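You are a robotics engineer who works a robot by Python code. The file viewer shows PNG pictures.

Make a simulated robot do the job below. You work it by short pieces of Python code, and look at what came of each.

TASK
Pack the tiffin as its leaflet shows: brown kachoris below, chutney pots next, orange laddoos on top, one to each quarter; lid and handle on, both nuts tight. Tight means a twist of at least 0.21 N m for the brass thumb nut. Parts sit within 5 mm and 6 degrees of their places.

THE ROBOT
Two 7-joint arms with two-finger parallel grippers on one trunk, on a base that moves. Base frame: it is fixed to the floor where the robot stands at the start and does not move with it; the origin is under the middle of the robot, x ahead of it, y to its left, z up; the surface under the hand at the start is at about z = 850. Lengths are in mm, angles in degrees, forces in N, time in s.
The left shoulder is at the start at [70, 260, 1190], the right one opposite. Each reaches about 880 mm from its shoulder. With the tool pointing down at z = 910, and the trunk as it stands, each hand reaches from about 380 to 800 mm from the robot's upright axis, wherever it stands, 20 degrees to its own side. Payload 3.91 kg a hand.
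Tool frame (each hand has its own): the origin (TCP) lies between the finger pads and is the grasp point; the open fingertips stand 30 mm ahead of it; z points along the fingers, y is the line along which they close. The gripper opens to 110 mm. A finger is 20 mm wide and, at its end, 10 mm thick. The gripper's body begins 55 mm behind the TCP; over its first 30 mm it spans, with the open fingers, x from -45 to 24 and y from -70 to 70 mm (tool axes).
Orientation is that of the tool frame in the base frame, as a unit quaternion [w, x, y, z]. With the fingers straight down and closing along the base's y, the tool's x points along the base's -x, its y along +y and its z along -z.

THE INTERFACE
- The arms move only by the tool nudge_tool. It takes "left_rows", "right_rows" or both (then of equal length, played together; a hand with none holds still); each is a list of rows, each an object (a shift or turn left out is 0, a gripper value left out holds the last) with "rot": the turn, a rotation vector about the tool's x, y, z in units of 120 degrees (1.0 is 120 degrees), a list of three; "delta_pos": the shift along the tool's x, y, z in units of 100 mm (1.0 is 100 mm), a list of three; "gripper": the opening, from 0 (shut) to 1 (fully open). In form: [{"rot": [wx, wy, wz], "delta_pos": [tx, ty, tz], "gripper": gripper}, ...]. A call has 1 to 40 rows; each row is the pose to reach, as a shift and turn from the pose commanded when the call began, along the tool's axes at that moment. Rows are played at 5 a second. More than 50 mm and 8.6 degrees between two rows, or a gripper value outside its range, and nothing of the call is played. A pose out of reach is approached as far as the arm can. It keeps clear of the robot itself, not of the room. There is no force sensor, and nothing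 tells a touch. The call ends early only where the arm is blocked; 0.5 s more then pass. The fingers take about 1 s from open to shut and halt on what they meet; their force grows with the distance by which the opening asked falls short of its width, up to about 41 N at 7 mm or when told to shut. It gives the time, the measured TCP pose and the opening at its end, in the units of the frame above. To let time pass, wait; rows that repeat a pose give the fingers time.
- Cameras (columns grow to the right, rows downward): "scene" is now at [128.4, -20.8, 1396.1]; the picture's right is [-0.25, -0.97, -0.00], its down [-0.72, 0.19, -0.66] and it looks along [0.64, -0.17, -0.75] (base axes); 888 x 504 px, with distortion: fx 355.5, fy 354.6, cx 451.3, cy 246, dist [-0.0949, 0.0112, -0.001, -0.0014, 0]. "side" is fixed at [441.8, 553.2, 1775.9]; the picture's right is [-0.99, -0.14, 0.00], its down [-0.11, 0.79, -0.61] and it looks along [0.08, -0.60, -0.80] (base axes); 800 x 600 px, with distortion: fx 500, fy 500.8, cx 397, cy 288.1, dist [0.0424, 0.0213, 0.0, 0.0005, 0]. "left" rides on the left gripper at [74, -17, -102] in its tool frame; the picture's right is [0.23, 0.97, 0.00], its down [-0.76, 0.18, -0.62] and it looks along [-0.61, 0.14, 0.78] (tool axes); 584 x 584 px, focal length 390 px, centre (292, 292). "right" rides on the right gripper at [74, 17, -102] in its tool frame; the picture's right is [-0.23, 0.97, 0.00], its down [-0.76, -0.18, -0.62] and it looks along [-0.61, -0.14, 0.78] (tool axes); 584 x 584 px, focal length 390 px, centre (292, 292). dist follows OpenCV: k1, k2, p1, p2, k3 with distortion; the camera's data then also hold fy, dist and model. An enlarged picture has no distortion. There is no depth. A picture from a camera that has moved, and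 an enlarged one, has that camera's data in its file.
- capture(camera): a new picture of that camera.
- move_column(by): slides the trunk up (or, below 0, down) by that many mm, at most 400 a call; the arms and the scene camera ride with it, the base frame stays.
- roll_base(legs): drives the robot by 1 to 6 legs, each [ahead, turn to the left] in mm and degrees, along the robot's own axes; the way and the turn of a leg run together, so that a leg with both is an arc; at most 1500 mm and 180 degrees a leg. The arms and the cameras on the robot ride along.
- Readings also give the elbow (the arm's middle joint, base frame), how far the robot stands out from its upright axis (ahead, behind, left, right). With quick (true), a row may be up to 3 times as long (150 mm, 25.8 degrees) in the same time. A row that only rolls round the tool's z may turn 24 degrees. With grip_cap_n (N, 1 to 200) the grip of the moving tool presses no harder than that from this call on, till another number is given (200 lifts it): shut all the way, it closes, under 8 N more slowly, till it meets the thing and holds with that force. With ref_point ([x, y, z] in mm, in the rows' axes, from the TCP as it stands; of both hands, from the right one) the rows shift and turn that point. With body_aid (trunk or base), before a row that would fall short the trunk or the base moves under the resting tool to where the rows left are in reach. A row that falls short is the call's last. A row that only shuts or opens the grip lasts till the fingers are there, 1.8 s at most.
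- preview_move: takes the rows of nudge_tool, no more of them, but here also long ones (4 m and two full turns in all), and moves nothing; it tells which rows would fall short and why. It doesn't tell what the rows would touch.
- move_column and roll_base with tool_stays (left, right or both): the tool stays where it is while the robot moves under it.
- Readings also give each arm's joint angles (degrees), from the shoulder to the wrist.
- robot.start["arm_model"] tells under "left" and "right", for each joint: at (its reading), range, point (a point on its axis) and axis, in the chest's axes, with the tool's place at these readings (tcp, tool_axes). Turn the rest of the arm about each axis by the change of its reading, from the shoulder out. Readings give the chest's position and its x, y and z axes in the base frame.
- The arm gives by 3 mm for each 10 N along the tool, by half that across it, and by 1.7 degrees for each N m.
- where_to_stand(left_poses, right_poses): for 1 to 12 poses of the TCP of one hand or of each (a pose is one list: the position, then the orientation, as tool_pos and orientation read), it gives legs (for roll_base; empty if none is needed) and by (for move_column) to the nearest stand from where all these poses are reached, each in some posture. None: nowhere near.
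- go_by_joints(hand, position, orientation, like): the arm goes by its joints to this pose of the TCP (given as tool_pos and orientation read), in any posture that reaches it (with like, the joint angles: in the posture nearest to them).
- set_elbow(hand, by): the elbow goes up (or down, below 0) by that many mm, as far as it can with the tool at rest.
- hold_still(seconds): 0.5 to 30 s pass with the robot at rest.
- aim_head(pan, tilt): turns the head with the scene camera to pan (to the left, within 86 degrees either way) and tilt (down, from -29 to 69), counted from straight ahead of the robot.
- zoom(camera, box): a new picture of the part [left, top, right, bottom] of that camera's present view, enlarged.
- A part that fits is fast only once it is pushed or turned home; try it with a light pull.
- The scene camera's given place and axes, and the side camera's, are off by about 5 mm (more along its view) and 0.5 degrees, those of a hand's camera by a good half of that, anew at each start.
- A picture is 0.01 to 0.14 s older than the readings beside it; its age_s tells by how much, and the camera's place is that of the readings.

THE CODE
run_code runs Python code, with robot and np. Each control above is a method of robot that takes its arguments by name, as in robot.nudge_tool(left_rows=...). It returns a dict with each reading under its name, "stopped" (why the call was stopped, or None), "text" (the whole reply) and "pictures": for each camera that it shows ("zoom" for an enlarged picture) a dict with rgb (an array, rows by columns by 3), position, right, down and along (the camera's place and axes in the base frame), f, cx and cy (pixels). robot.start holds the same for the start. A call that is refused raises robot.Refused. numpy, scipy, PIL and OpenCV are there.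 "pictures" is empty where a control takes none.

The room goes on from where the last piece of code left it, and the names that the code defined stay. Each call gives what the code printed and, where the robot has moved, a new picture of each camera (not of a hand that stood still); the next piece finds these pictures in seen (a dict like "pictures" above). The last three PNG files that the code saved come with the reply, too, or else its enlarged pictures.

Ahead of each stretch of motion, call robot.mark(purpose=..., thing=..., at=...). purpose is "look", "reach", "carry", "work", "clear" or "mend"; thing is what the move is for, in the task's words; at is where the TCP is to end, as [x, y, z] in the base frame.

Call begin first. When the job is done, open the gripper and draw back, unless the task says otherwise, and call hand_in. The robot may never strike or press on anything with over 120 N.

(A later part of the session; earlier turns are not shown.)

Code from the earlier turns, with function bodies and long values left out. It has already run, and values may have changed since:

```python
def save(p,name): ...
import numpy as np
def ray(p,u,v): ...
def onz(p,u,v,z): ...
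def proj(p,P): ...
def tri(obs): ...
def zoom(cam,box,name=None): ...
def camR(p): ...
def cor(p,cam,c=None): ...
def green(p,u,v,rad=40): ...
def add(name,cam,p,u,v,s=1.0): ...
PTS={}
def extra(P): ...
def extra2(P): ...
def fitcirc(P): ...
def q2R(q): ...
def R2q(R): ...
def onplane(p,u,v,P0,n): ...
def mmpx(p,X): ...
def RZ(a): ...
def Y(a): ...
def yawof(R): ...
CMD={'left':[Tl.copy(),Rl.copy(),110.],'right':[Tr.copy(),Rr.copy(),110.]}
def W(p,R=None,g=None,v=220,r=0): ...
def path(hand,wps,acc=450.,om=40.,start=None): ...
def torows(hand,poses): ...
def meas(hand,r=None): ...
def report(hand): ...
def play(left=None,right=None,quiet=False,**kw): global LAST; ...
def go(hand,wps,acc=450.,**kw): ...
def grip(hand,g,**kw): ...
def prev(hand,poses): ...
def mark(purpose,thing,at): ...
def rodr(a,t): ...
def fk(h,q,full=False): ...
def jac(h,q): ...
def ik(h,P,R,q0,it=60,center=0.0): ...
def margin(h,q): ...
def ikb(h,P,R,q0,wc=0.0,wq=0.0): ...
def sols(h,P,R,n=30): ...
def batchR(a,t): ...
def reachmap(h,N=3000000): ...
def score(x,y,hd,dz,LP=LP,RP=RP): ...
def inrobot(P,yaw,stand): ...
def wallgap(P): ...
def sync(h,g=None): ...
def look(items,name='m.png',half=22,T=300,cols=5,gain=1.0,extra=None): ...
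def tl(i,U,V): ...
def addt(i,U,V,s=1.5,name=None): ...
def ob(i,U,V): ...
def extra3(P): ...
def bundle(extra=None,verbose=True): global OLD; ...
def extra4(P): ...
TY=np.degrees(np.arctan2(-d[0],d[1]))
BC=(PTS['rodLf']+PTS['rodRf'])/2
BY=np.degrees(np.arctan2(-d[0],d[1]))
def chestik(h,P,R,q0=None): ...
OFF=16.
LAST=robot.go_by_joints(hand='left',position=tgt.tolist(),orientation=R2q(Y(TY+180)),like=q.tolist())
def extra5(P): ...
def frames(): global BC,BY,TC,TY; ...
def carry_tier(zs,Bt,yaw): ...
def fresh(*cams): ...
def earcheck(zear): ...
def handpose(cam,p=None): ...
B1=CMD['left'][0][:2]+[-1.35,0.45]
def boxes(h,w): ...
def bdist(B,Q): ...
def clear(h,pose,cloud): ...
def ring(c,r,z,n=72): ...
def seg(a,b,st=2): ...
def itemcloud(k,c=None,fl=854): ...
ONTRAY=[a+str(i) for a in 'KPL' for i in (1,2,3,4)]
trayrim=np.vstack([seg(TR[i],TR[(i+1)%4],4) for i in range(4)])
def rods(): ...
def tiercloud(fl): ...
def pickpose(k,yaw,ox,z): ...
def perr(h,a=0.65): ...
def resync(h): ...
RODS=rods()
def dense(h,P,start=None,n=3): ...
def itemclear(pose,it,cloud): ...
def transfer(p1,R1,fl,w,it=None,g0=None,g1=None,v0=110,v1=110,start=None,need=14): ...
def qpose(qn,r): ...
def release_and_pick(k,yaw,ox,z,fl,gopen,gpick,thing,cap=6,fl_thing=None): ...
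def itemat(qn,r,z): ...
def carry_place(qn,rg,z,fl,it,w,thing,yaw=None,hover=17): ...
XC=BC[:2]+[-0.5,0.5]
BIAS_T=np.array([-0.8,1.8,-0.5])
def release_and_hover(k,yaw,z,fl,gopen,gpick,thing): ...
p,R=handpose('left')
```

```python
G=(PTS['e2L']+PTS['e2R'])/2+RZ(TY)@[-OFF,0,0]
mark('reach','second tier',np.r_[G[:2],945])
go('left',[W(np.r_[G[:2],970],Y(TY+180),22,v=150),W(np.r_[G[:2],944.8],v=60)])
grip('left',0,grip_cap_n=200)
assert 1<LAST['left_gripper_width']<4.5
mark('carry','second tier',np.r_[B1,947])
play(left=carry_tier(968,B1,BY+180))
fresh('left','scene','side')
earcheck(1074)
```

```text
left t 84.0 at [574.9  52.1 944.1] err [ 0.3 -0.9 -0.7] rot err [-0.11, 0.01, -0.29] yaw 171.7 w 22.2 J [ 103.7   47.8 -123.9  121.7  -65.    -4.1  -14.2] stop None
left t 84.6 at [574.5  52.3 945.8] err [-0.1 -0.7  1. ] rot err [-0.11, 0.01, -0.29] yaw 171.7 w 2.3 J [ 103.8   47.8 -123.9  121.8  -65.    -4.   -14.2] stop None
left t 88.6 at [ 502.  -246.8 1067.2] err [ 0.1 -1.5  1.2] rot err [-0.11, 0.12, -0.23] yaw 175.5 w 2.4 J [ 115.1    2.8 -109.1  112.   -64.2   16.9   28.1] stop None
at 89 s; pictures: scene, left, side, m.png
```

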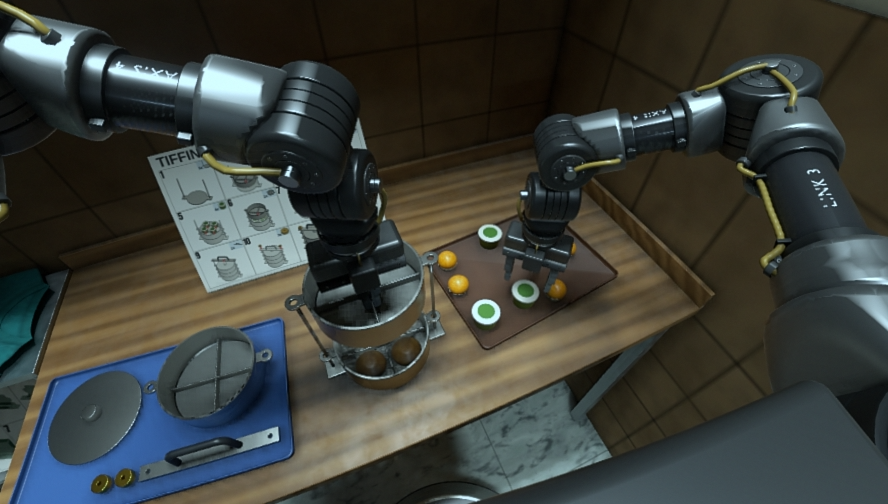

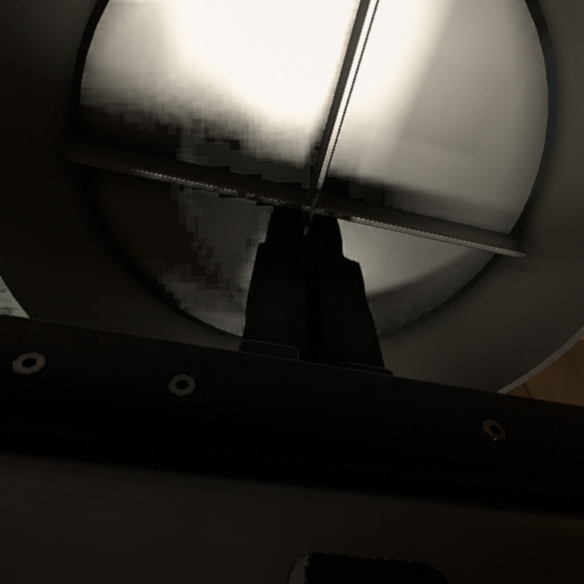

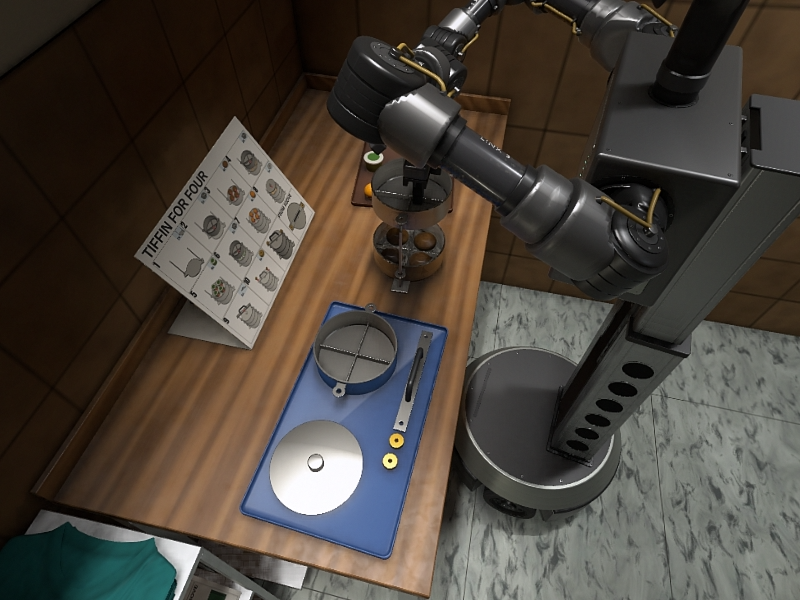

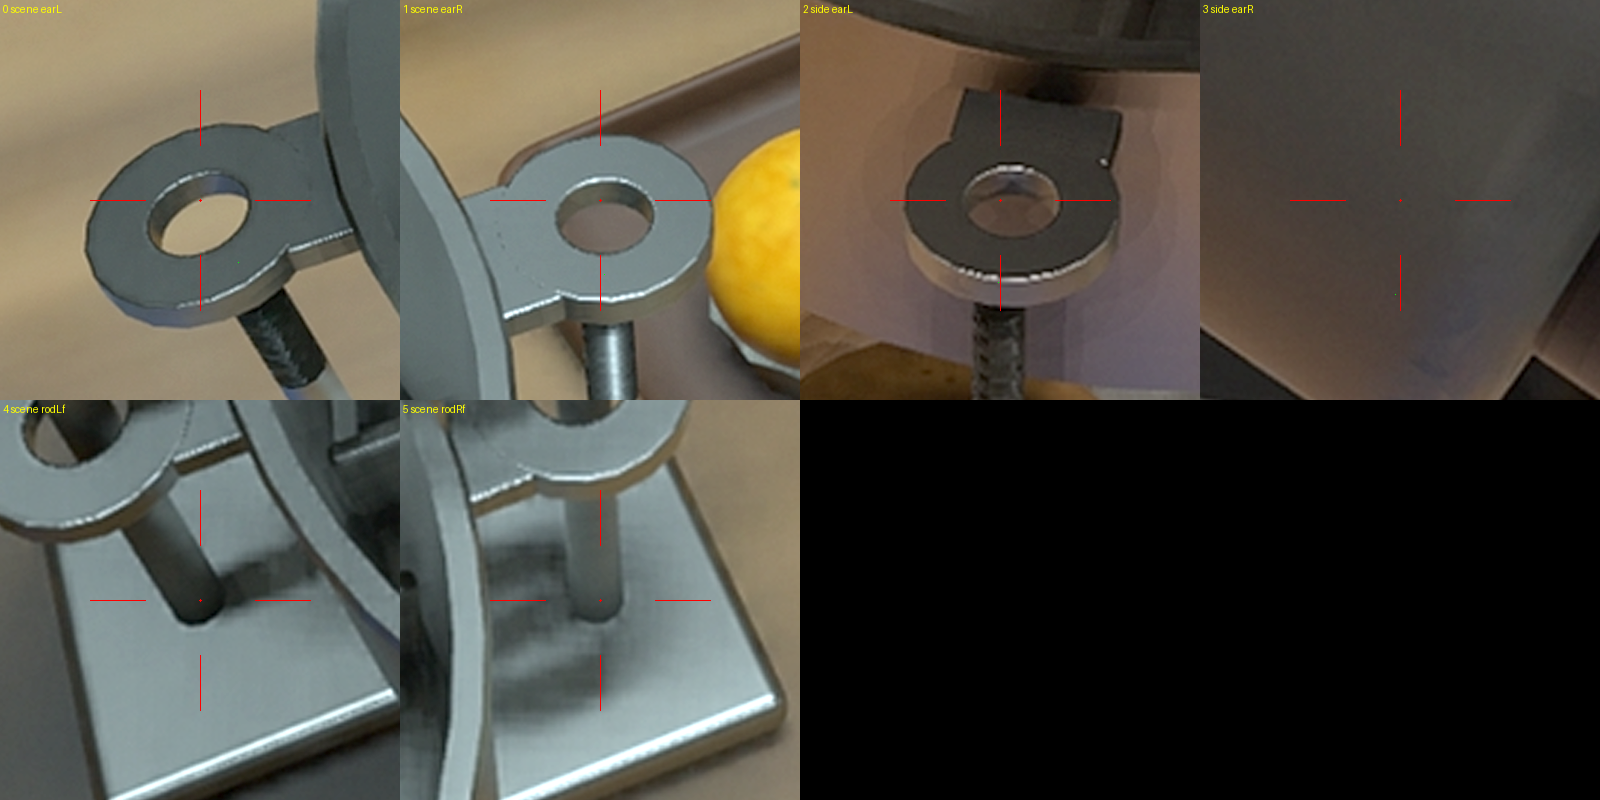

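```python
def earoff(a,b,c):
    X,e=tri([ob(0,*a),ob(2,*b)]);XR=onz(*ob(1,*c),X[2]);print(X,e,X-PTS['rodLt'],XR-PTS['rodRt'],np.linalg.norm(X-XR))
    d=X-XR;return (X+XR)/2,np.degrees(np.arctan2(-d[0],d[1]))
c,yw=earoff((198.5,213),(1011,200),(605,216));print(c-BC,yw-BY)
B2=CMD['left'][0][:2]+(BC[:2]+[-0.3,0.2]-c[:2]);R2=RZ(np.clip(BY-yw,-.5,.5)*.7)@CMD['left'][1]
zs=1066-(c[2]-(904.5+53.2))-1.8;print(B2,zs)
mark('carry','second tier',np.r_[B2,zs])
go('left',[W(np.r_[B2,1063],R2,v=20,r=1),W(np.r_[B2,1044],v=30),W(np.r_[B2,zs+12],v=90),W(np.r_[B2,zs],v=22)])
fresh('left','scene','side');print(perr('left'))
earcheck(957.7)
```

```text
[ 525.2 -146.9 1074.2] [0.3, 0.3] [-1.5  0.3 13.1] [-2.5  0.6 13.1] 199.78236053714681
[-2.   0.5 13.1] -0.298333656909203
[ 503.6 -245.5] 947.6808325338836
left t 91.5 at [ 503.8 -246.1  950.7] err [ 0.2 -0.6  3. ] rot err [0.0, 0.11, 0.13] yaw 176.1 w 2.4 J [ 102.1   -0.2 -117.5  107.7  -60.2    3.5   25.7] stop None
[0.1 0.2 3.1]
at 91 s; pictures: scene, left, side, m.png
```

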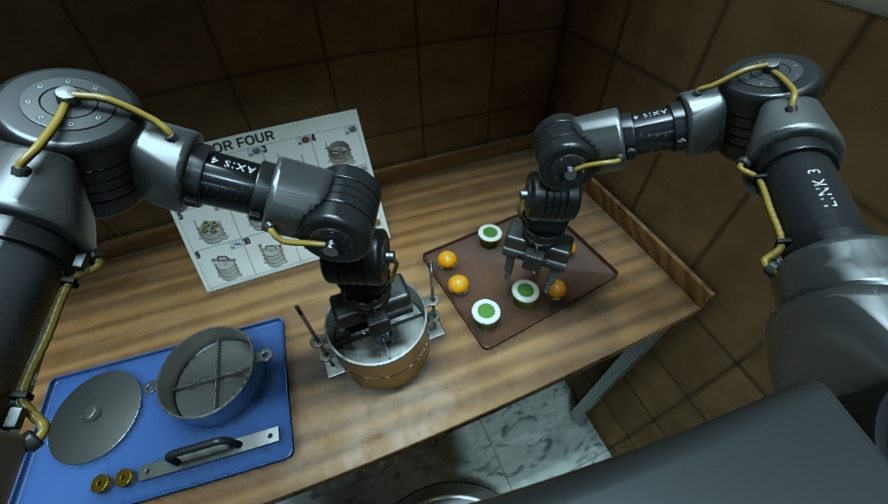

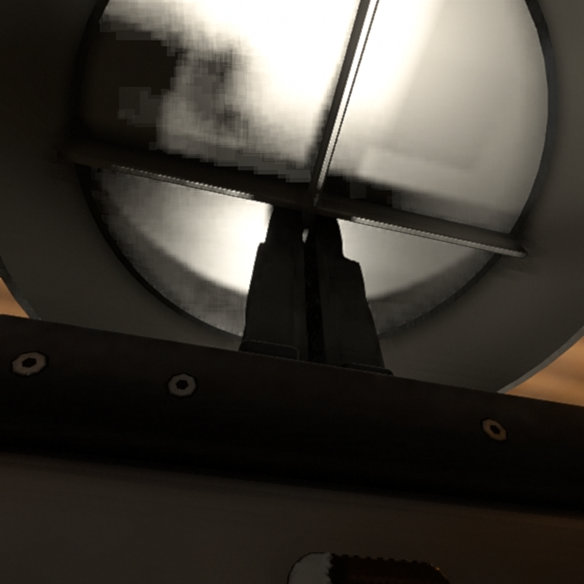

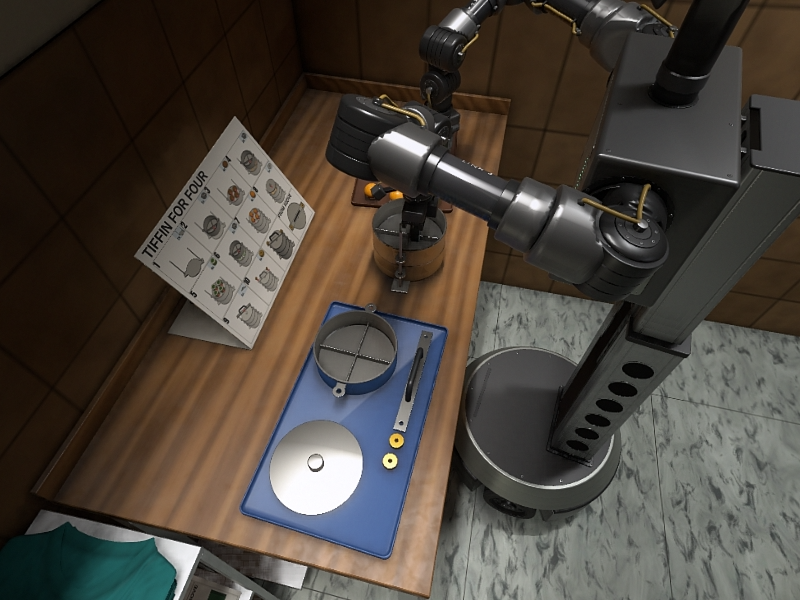

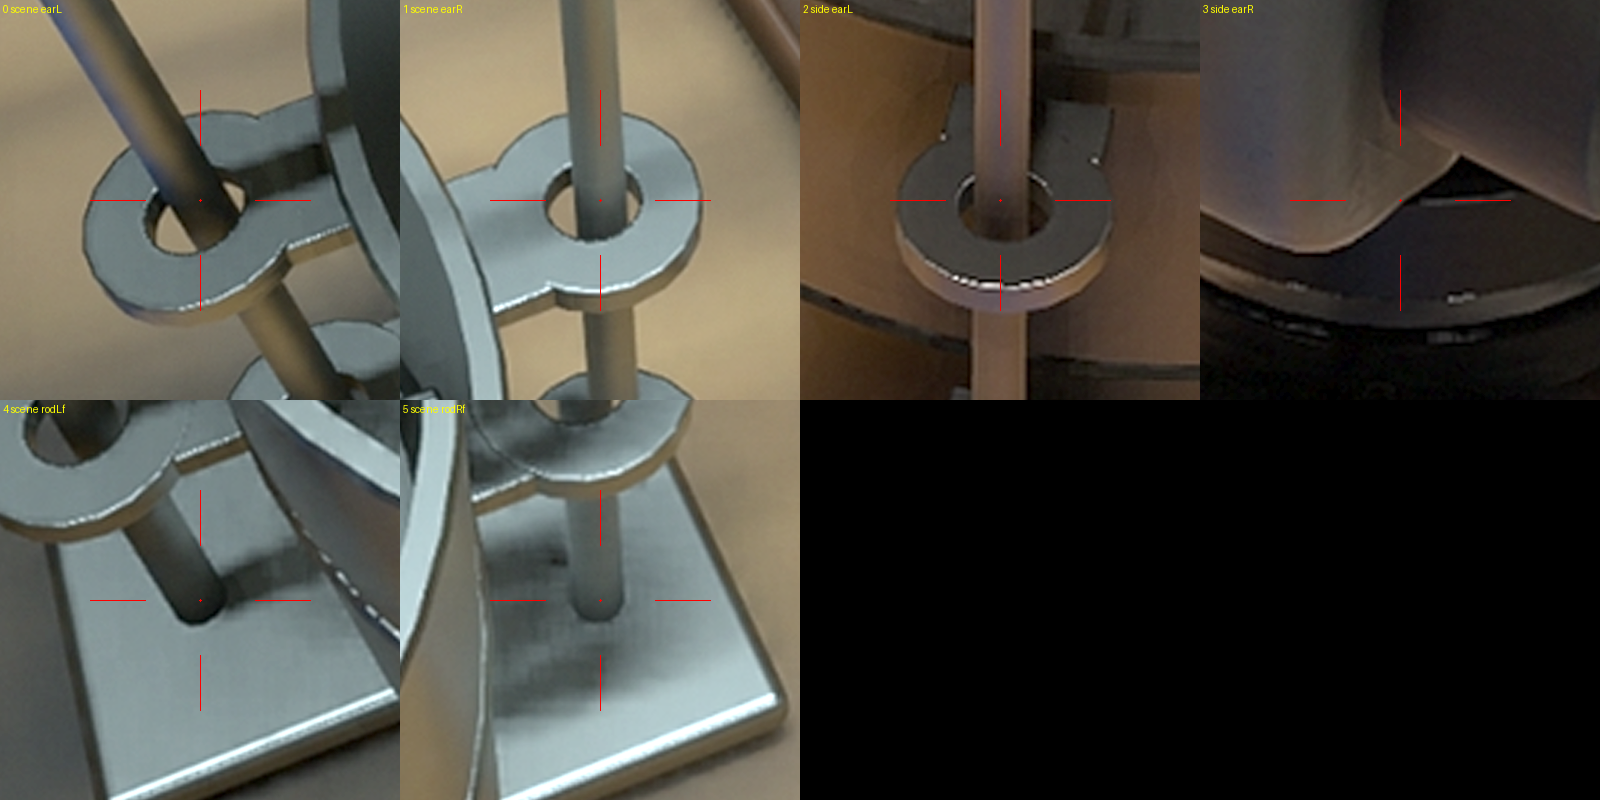

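```python
p=CMD['left'][0]
G=(PTS['e1L']+PTS['e1R'])/2+RZ(TY)@[-OFF,0,0]
mark('clear','second tier',np.r_[G[:2],985])
P=[(p+[0,0,1.5],CMD['left'][1],16.)]*2
P+=path('left',[W(np.r_[p[:2],1120],CMD['left'][1],22,v=170,r=30),W(np.r_[G[:2]+[-15,-75],1115],v=230,r=60),W(np.r_[G[:2],985],Y(TY+180),22,v=200)],start=P[-1])
print(min(clear('left',x,RODS) for x in dense('left',P)))
play(left=P)
BIAS_T=np.array([0.,1.7,-0.3]);BIAS_B=np.array([0.6,1.5,-0.3])
pk,Rk=pickpose('P2',BY-225,0,900.5)
mark('reach','chutney pot',pk)
go('right',[W(pk-BIAS_T,Rk,67,v=100)])
grip('right',0,grip_cap_n=8);ONTRAY.remove('P2')
fresh();p,R=handpose('right')
PTS['xb']=np.r_[XC,929.5]
look([('scene','xb'),('right','held',np.r_[p[:2],888.5]),('scene','P2')],half=42,T=400,gain=1.2)
```

```text
26.402019693454136
left t 95.6 at [575.4  53.6 984.3] err [ 0.8  0.6 -0.7] rot err [-0.1, 0.24, 0.06] yaw 172.1 w 22.2 J [ 111.5   47.7 -126.7  124.1  -65.3    1.1  -12.2] stop None
right t 96.9 at [ 485.7 -537.7  899.9] err [-0.3  2.2 -0.9] rot err [0.26, 0.01, -0.05] yaw 130.7 w 67.9 J [  94.4   34.5 -120.3  107.2  -62.1   -4.3   16.2] stop None
right t 98.3 at [ 485.7 -537.5  899.6] err [-0.3  2.4 -1.2] rot err [0.31, -0.14, -0.05] yaw 130.7 w 53.8 J [  94.4   34.5 -120.2  107.2  -62.1   -4.3   16.2] stop None
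at 98 s; pictures: scene, right, left, side, m.png
```

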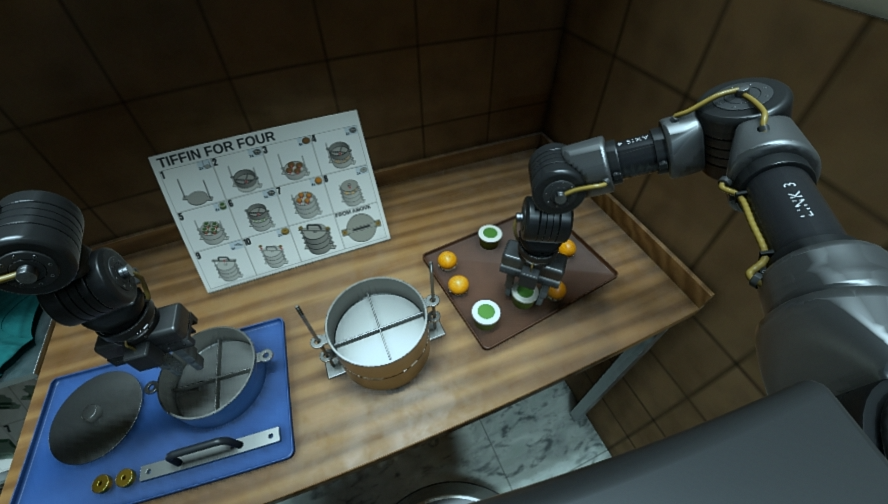

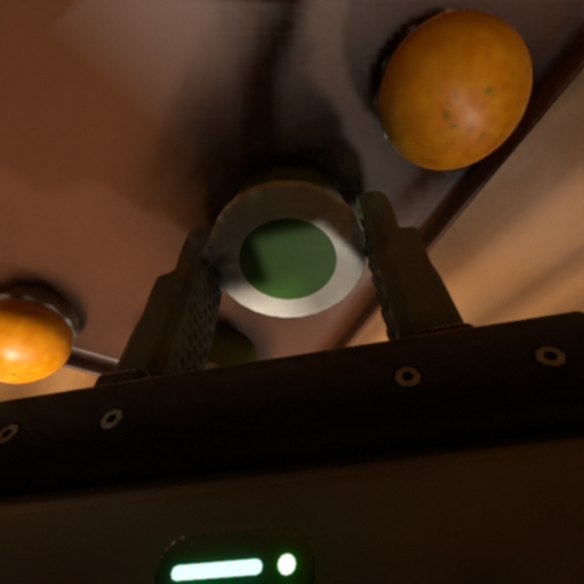

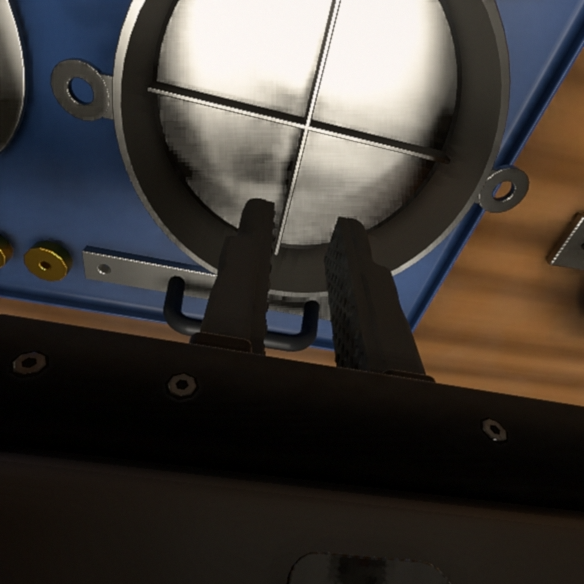

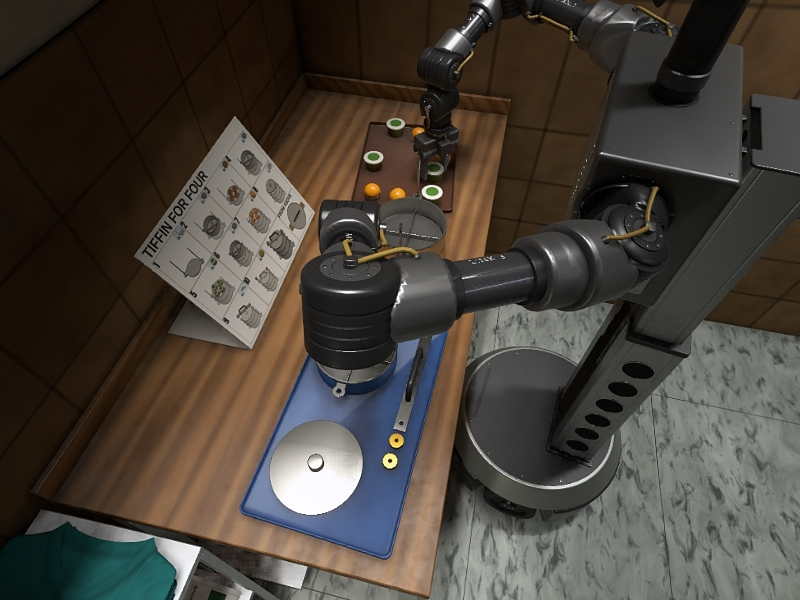

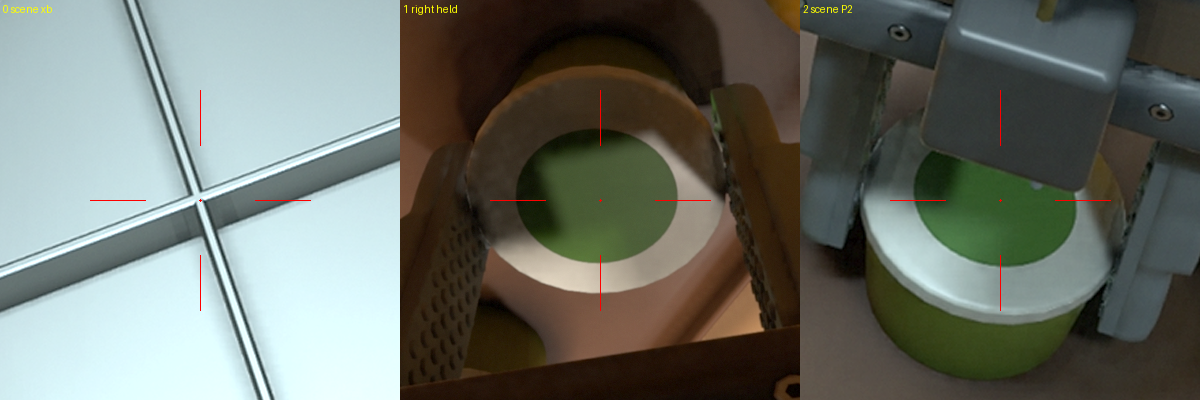

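```python
def carry_direct(qn,rg,z,fl,it,w,thing,yaw=None):
    xy,yw=qpose(qn,rg);yw=yw if yaw is None else yaw;pl=np.r_[xy,z]
    P=transfer(pl-BIAS_B,Y(yw),fl,w,it=it,v0=70,v1=30)
    mark('carry',thing,pl)
    play(right=P);print('place err',perr('right',.5)-BIAS_B)
    assert abs(LAST['right_gripper_width']-w)<3
POT=(0,27.5,47,11)
carry_direct('NL',47.4,962.7,915.3,POT,54,'chutney pot')
```

```text
route z 1029 bulge 45 rod gap 12.2 rows 18
right t 102.3 at [ 488.4 -210.4  963.6] err [1.2 1.6 0.6] rot err [0.31, -0.14, -0.05] yaw 130.7 w 53.8 J [  99.2  -10.2 -109.3   99.8  -67.6    5.3   55.2] stop None
place err [-0.   0.1  0.8]
at 102 s; pictures: scene, right, side
```

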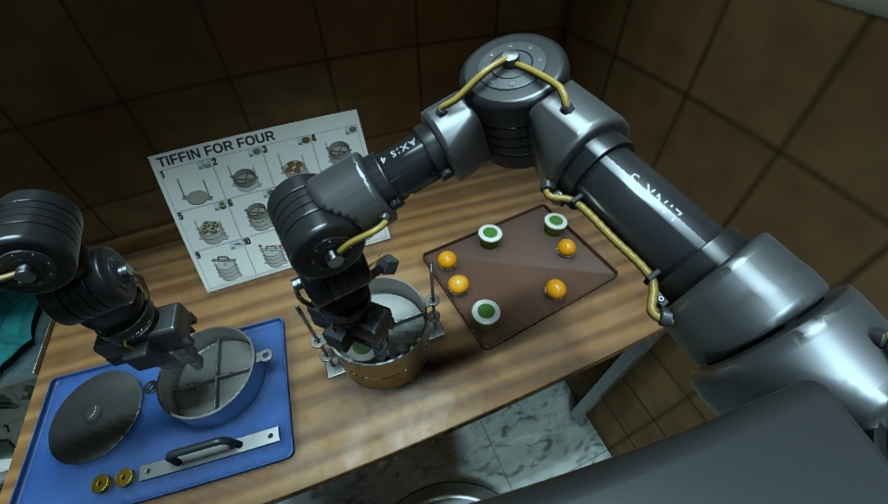

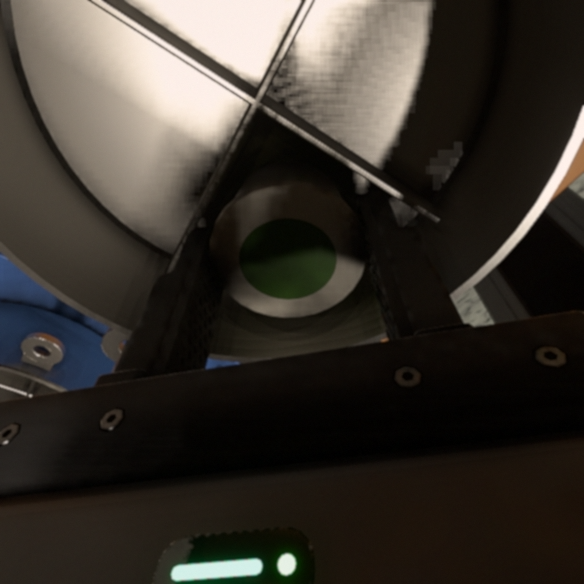

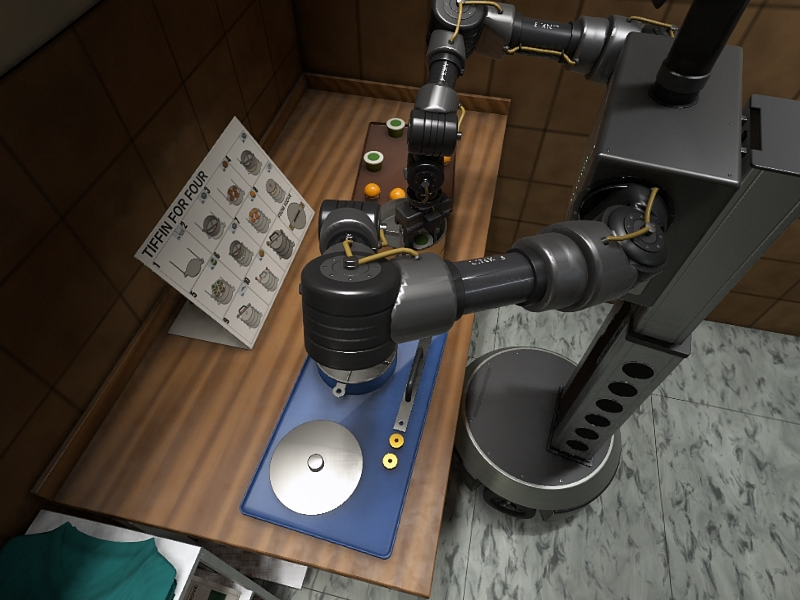

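```python
def potcheck(qs):
    fresh();p,R=handpose('right')
    look([('scene',q,itemat(q,47.4,950.3)) for q in qs]+[('right','held',np.r_[p[:2],p[2]-11.5])],half=42,T=320,gain=1.1)
release_and_pick('P4',BY-228,0,901,915.3,61,67,'chutney pot',cap=8)
potcheck(['NL'])
```

```text
route z 1045 bulge 0 rod gap 12.2 rows 21
pick gap 5.5
right t 107.8 at [ 615.1 -723.8  899.5] err [-2.2  0.2 -1.8] rot err [0.05, 0.1, 0.13] yaw 127.9 w 71.9 J [  89.5   25.9 -127.2   44.9  -61.4   25.3  -25.9] stop None
pick err [-2.7 -0.7 -1.6]
right t 109.2 at [ 615.  -724.1  899.6] err [-2.3 -0.1 -1.7] rot err [0.1, 0.21, -0.23] yaw 127.5 w 53.9 J [  89.5   25.8 -127.2   44.7  -61.5   25.4  -25.8] stop None
at 109 s; pictures: scene, right, side, m.png
```

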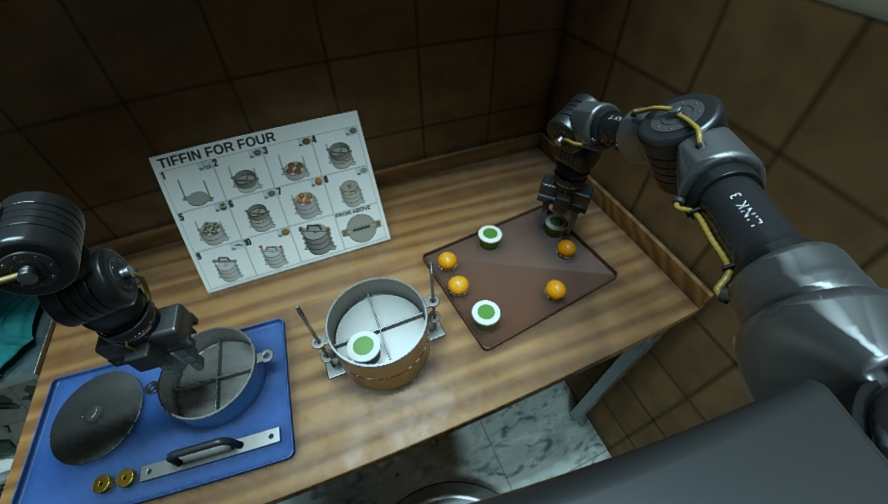

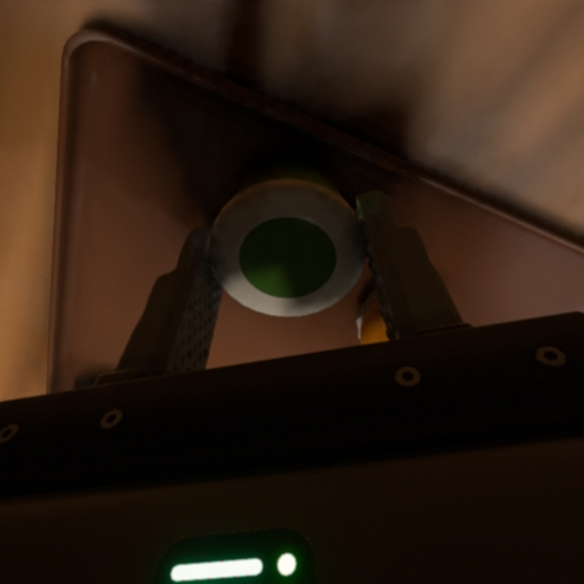

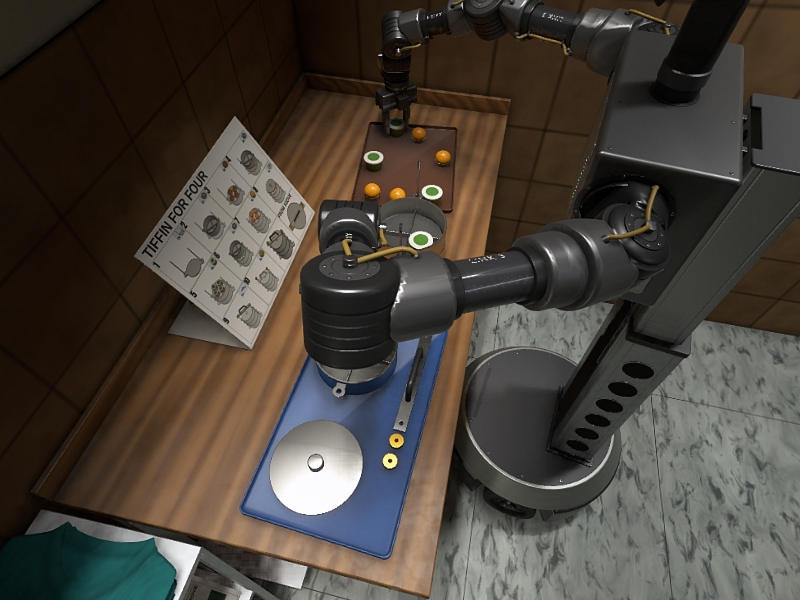

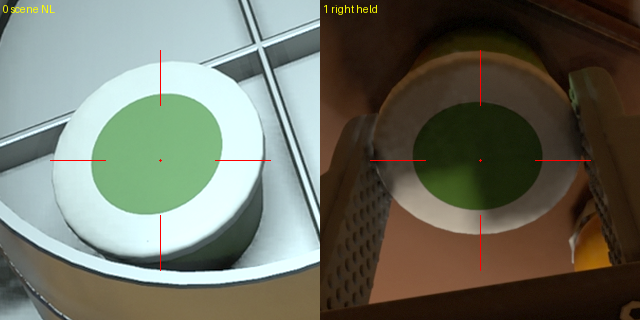

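```python
_path=path
def path(hand,wps,acc=450.,om=40.,start=None):
    P=_path(hand,wps,acc,om,start);g=(start or CMD[hand])[2];keys=[g]+[w['g'] for w in wps if w['g'] is not None]
    out=[]
    for i,(p,R,x) in enumerate(P):
        near=min(keys,key=lambda k:abs(k-x))
        if abs(near-x)<6: x=near
        if abs(x-g)>=6 or (x==near and abs(x-g)>0): g=x
        out.append((p,R,g))
    return out
carry_direct('FR',47.4,962.2,915.3,POT,54,'chutney pot')
release_and_pick('P3',BY-142,0,900.5,915.3,61,67,'chutney pot',cap=8)
potcheck(['NL','FR'])
```

```text
route z 1029 bulge -30 rod gap 9.2 rows 20
right t 113.5 at [ 548.2 -282.9  963.5] err [-0.9  0.9  1. ] rot err [0.1, -0.05, -0.31] yaw 130.5 w 53.9 J [  99.5   -2.4 -112.7   92.5  -66.6    8.5   40.5] stop None
place err [-1.5  0.   1.9]
route z 1012 bulge 30 rod gap 9.2 rows 17
pick gap 11.4
right t 118.0 at [ 656.1 -562.8  900. ] err [-0.6 -0.5 -0.8] rot err [0.36, -0.01, -0.3] yaw -146.5 w 66.9 J [  92.    13.8 -126.4   55.8  -59.9   21.2  -90.2] stop None
pick err [-0.5 -1.1 -0. ]
right t 119.4 at [ 658.7 -561.2  900.6] err [ 2.   1.1 -0.2] rot err [0.36, -0.01, -0.3] yaw -146.5 w 54.1 J [  91.9   13.6 -126.6   55.2  -59.8   21.5  -90.4] stop None
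at 119 s; pictures: scene, right, side, m.png
```

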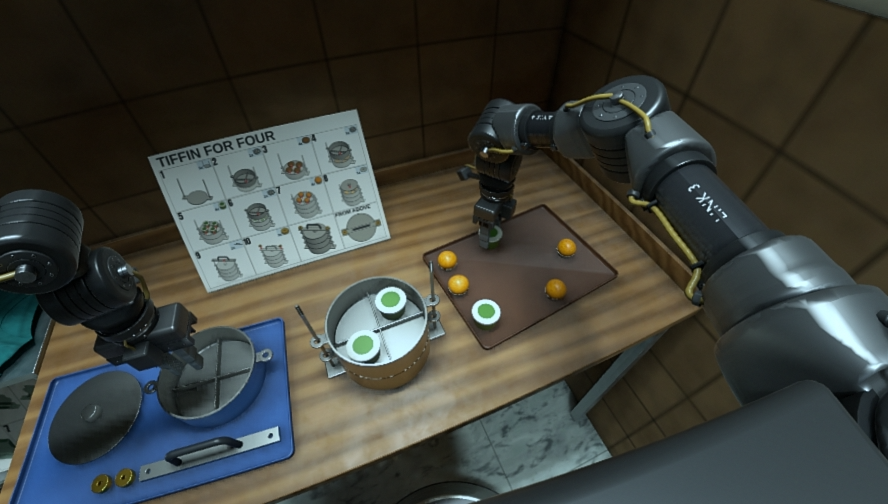

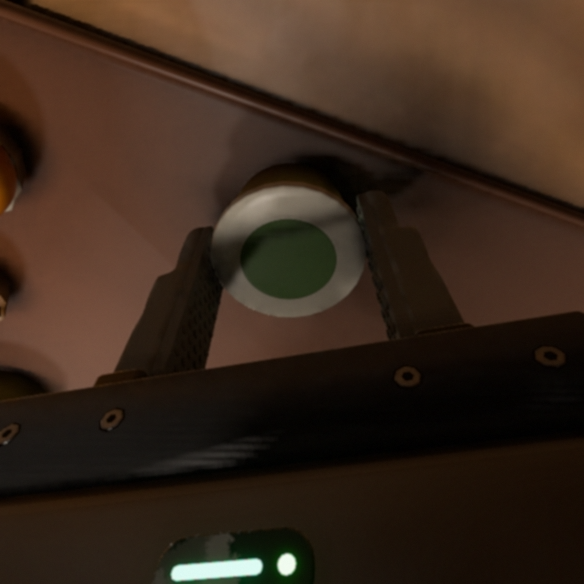

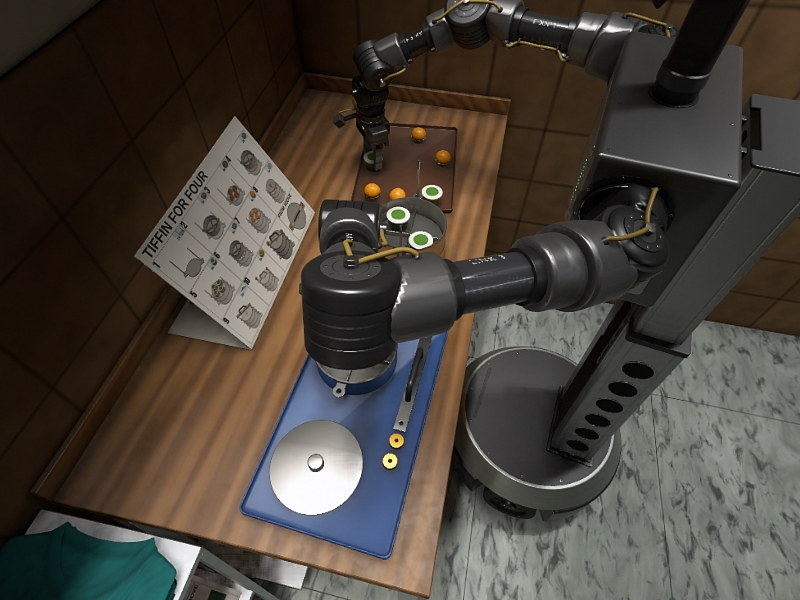

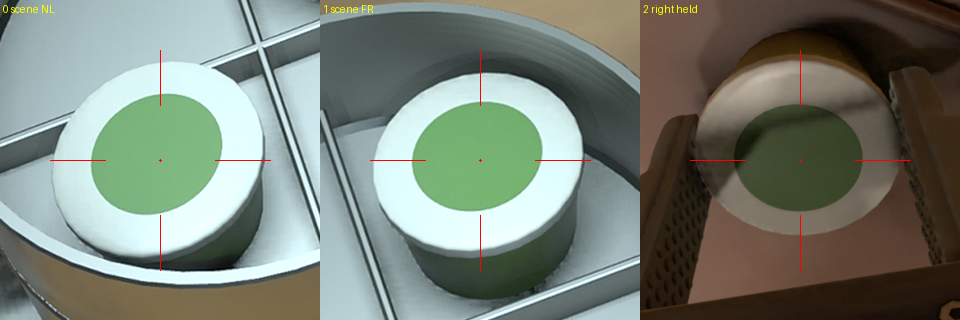

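```python
carry_direct('FL',47.4,963.4,916.3,POT,54,'chutney pot')
release_and_pick('P1',BY-135,0,900.5,916.3,61,67,'chutney pot',cap=8)
potcheck(['NL','FR','FL'])
```

```text
route z 1030 bulge 0 rod gap 10.8 rows 18
right t 123.4 at [ 553.9 -215.9  963.7] err [-0.1  1.1  0. ] rot err [0.33, -0.24, -0.38] yaw -139.6 w 54.1 J [  99.1  -11.8 -111.9   84.1  -66.8   11.   -47.7] stop None
place err [-0.2 -0.3  1.3]
route z 1045 bulge 0 rod gap 10.8 rows 15
pick gap 12.0
right t 127.6 at [ 482.2 -442.   900.7] err [ 0.   2.4 -0.1] rot err [0.25, -0.03, -0.27] yaw -139.5 w 67.1 J [  93.    22.4 -117.8  110.8  -63.7   -6.5  -58. ] stop None
pick err [0.2 1.1 0.2]
right t 129.1 at [ 481.9 -442.2  901.1] err [-0.3  2.2  0.3] rot err [0.25, -0.03, -0.27] yaw -139.5 w 54.2 J [  93.1   22.4 -117.7  110.9  -63.8   -6.5  -58. ] stop None
at 129 s; pictures: scene, right, side, m.png
```

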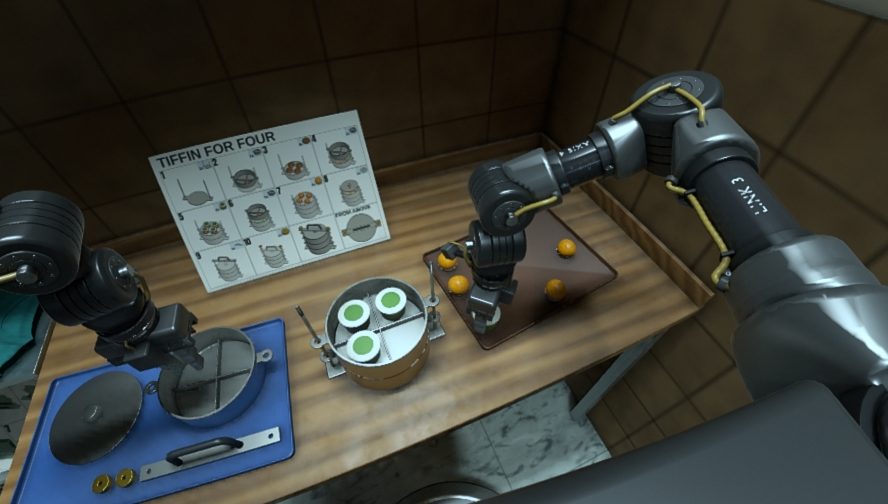

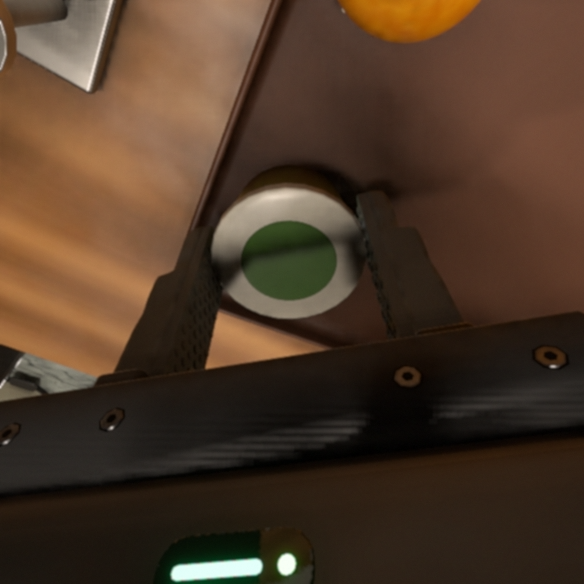

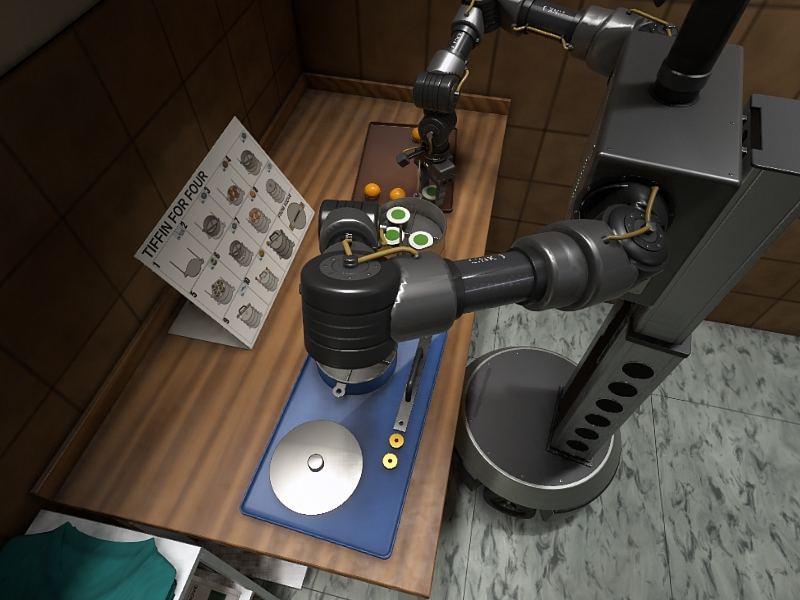

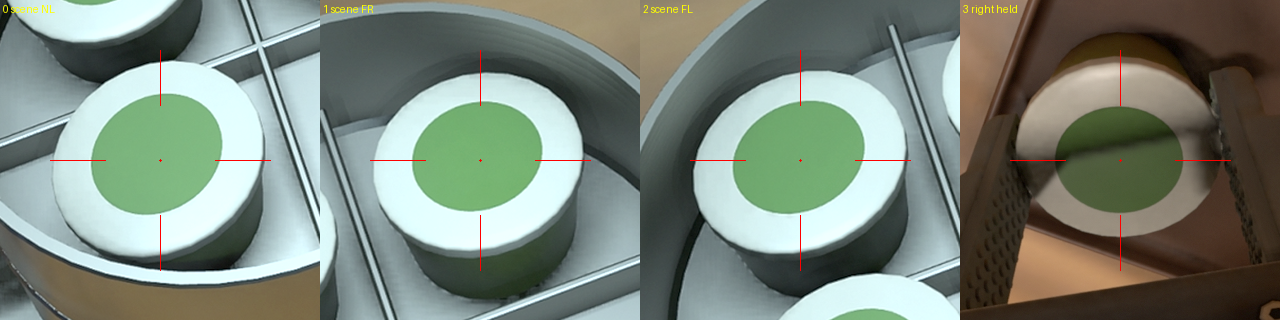

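```python
carry_direct('NR',47.4,964.0,916.3,POT,54,'chutney pot')
for k in ('L1','L2','L3','L4'):
    cl=np.vstack([itemcloud(j) for j in ONTRAY if j!=k]+[trayrim,RODS])
    print(k,[(yw,round(clear('right',(np.r_[PTS[k][:2],897.5],Y(yw),55),cl))) for yw in range(-124,-260,-15)])
release_and_hover('L3',BY-135,945,916.3,61,55,'chutney pot')
fresh();PTS['x1']=PTS['x3']-[0,0,106.4]
look([('scene',q,itemat(q,47.4,951.3)) for q in ('FL','FR','NL','NR')]+[('right','L3')],name='a.png',half=42,T=320,gain=1.1)
look([('left','e1L'),('left','e1R'),('left','x1'),('left','n1'),('left','hL'),('scene','e1L'),('scene','e1R'),('scene','x1'),('scene','rodLt'),('scene','rodRt')],gain=1.2)
```

```text
route z 1030 bulge 45 rod gap 10.7 rows 15
right t 132.6 at [ 482.6 -277.9  964.4] err [0.4 1.  0.1] rot err [0.29, -0.14, -0.27] yaw -139.5 w 54.2 J [  99.7   -0.4 -110.1  108.5  -67.6    2.8  -36.5] stop None
place err [-0.5 -0.2  0.7]
L1 [(-124, 11), (-139, 7), (-154, 6), (-169, 6), (-184, 6), (-199, 6), (-214, 7), (-229, 10), (-244, 14), (-259, 10)]
L2 [(-124, 8), (-139, 7), (-154, 7), (-169, 7), (-184, 7), (-199, 7), (-214, 7), (-229, 7), (-244, 7), (-259, 10)]
L3 [(-124, 4), (-139, 7), (-154, 13), (-169, 22), (-184, 24), (-199, 15), (-214, 8), (-229, 3), (-244, 3), (-259, 3)]
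L4 [(-124, 28), (-139, 22), (-154, 19), (-169, 18), (-184, 19), (-199, 18), (-214, 20), (-229, 24), (-244, 31), (-259, 40)]
route z 1013 bulge -80 rod gap 10.7 rows 13
right t 136.7 at [ 465.5 -607.3  945.6] err [-0.9 -1.3  0.3] rot err [0.15, -0.07, 0.09] yaw -139.1 w 56.3 J [ 101.    45.5 -119.6  110.2  -66.8    0.   -81.8] stop None
[-1.2 -2.5  1.5]
at 137 s; pictures: scene, right, side, a.png, m.png
```

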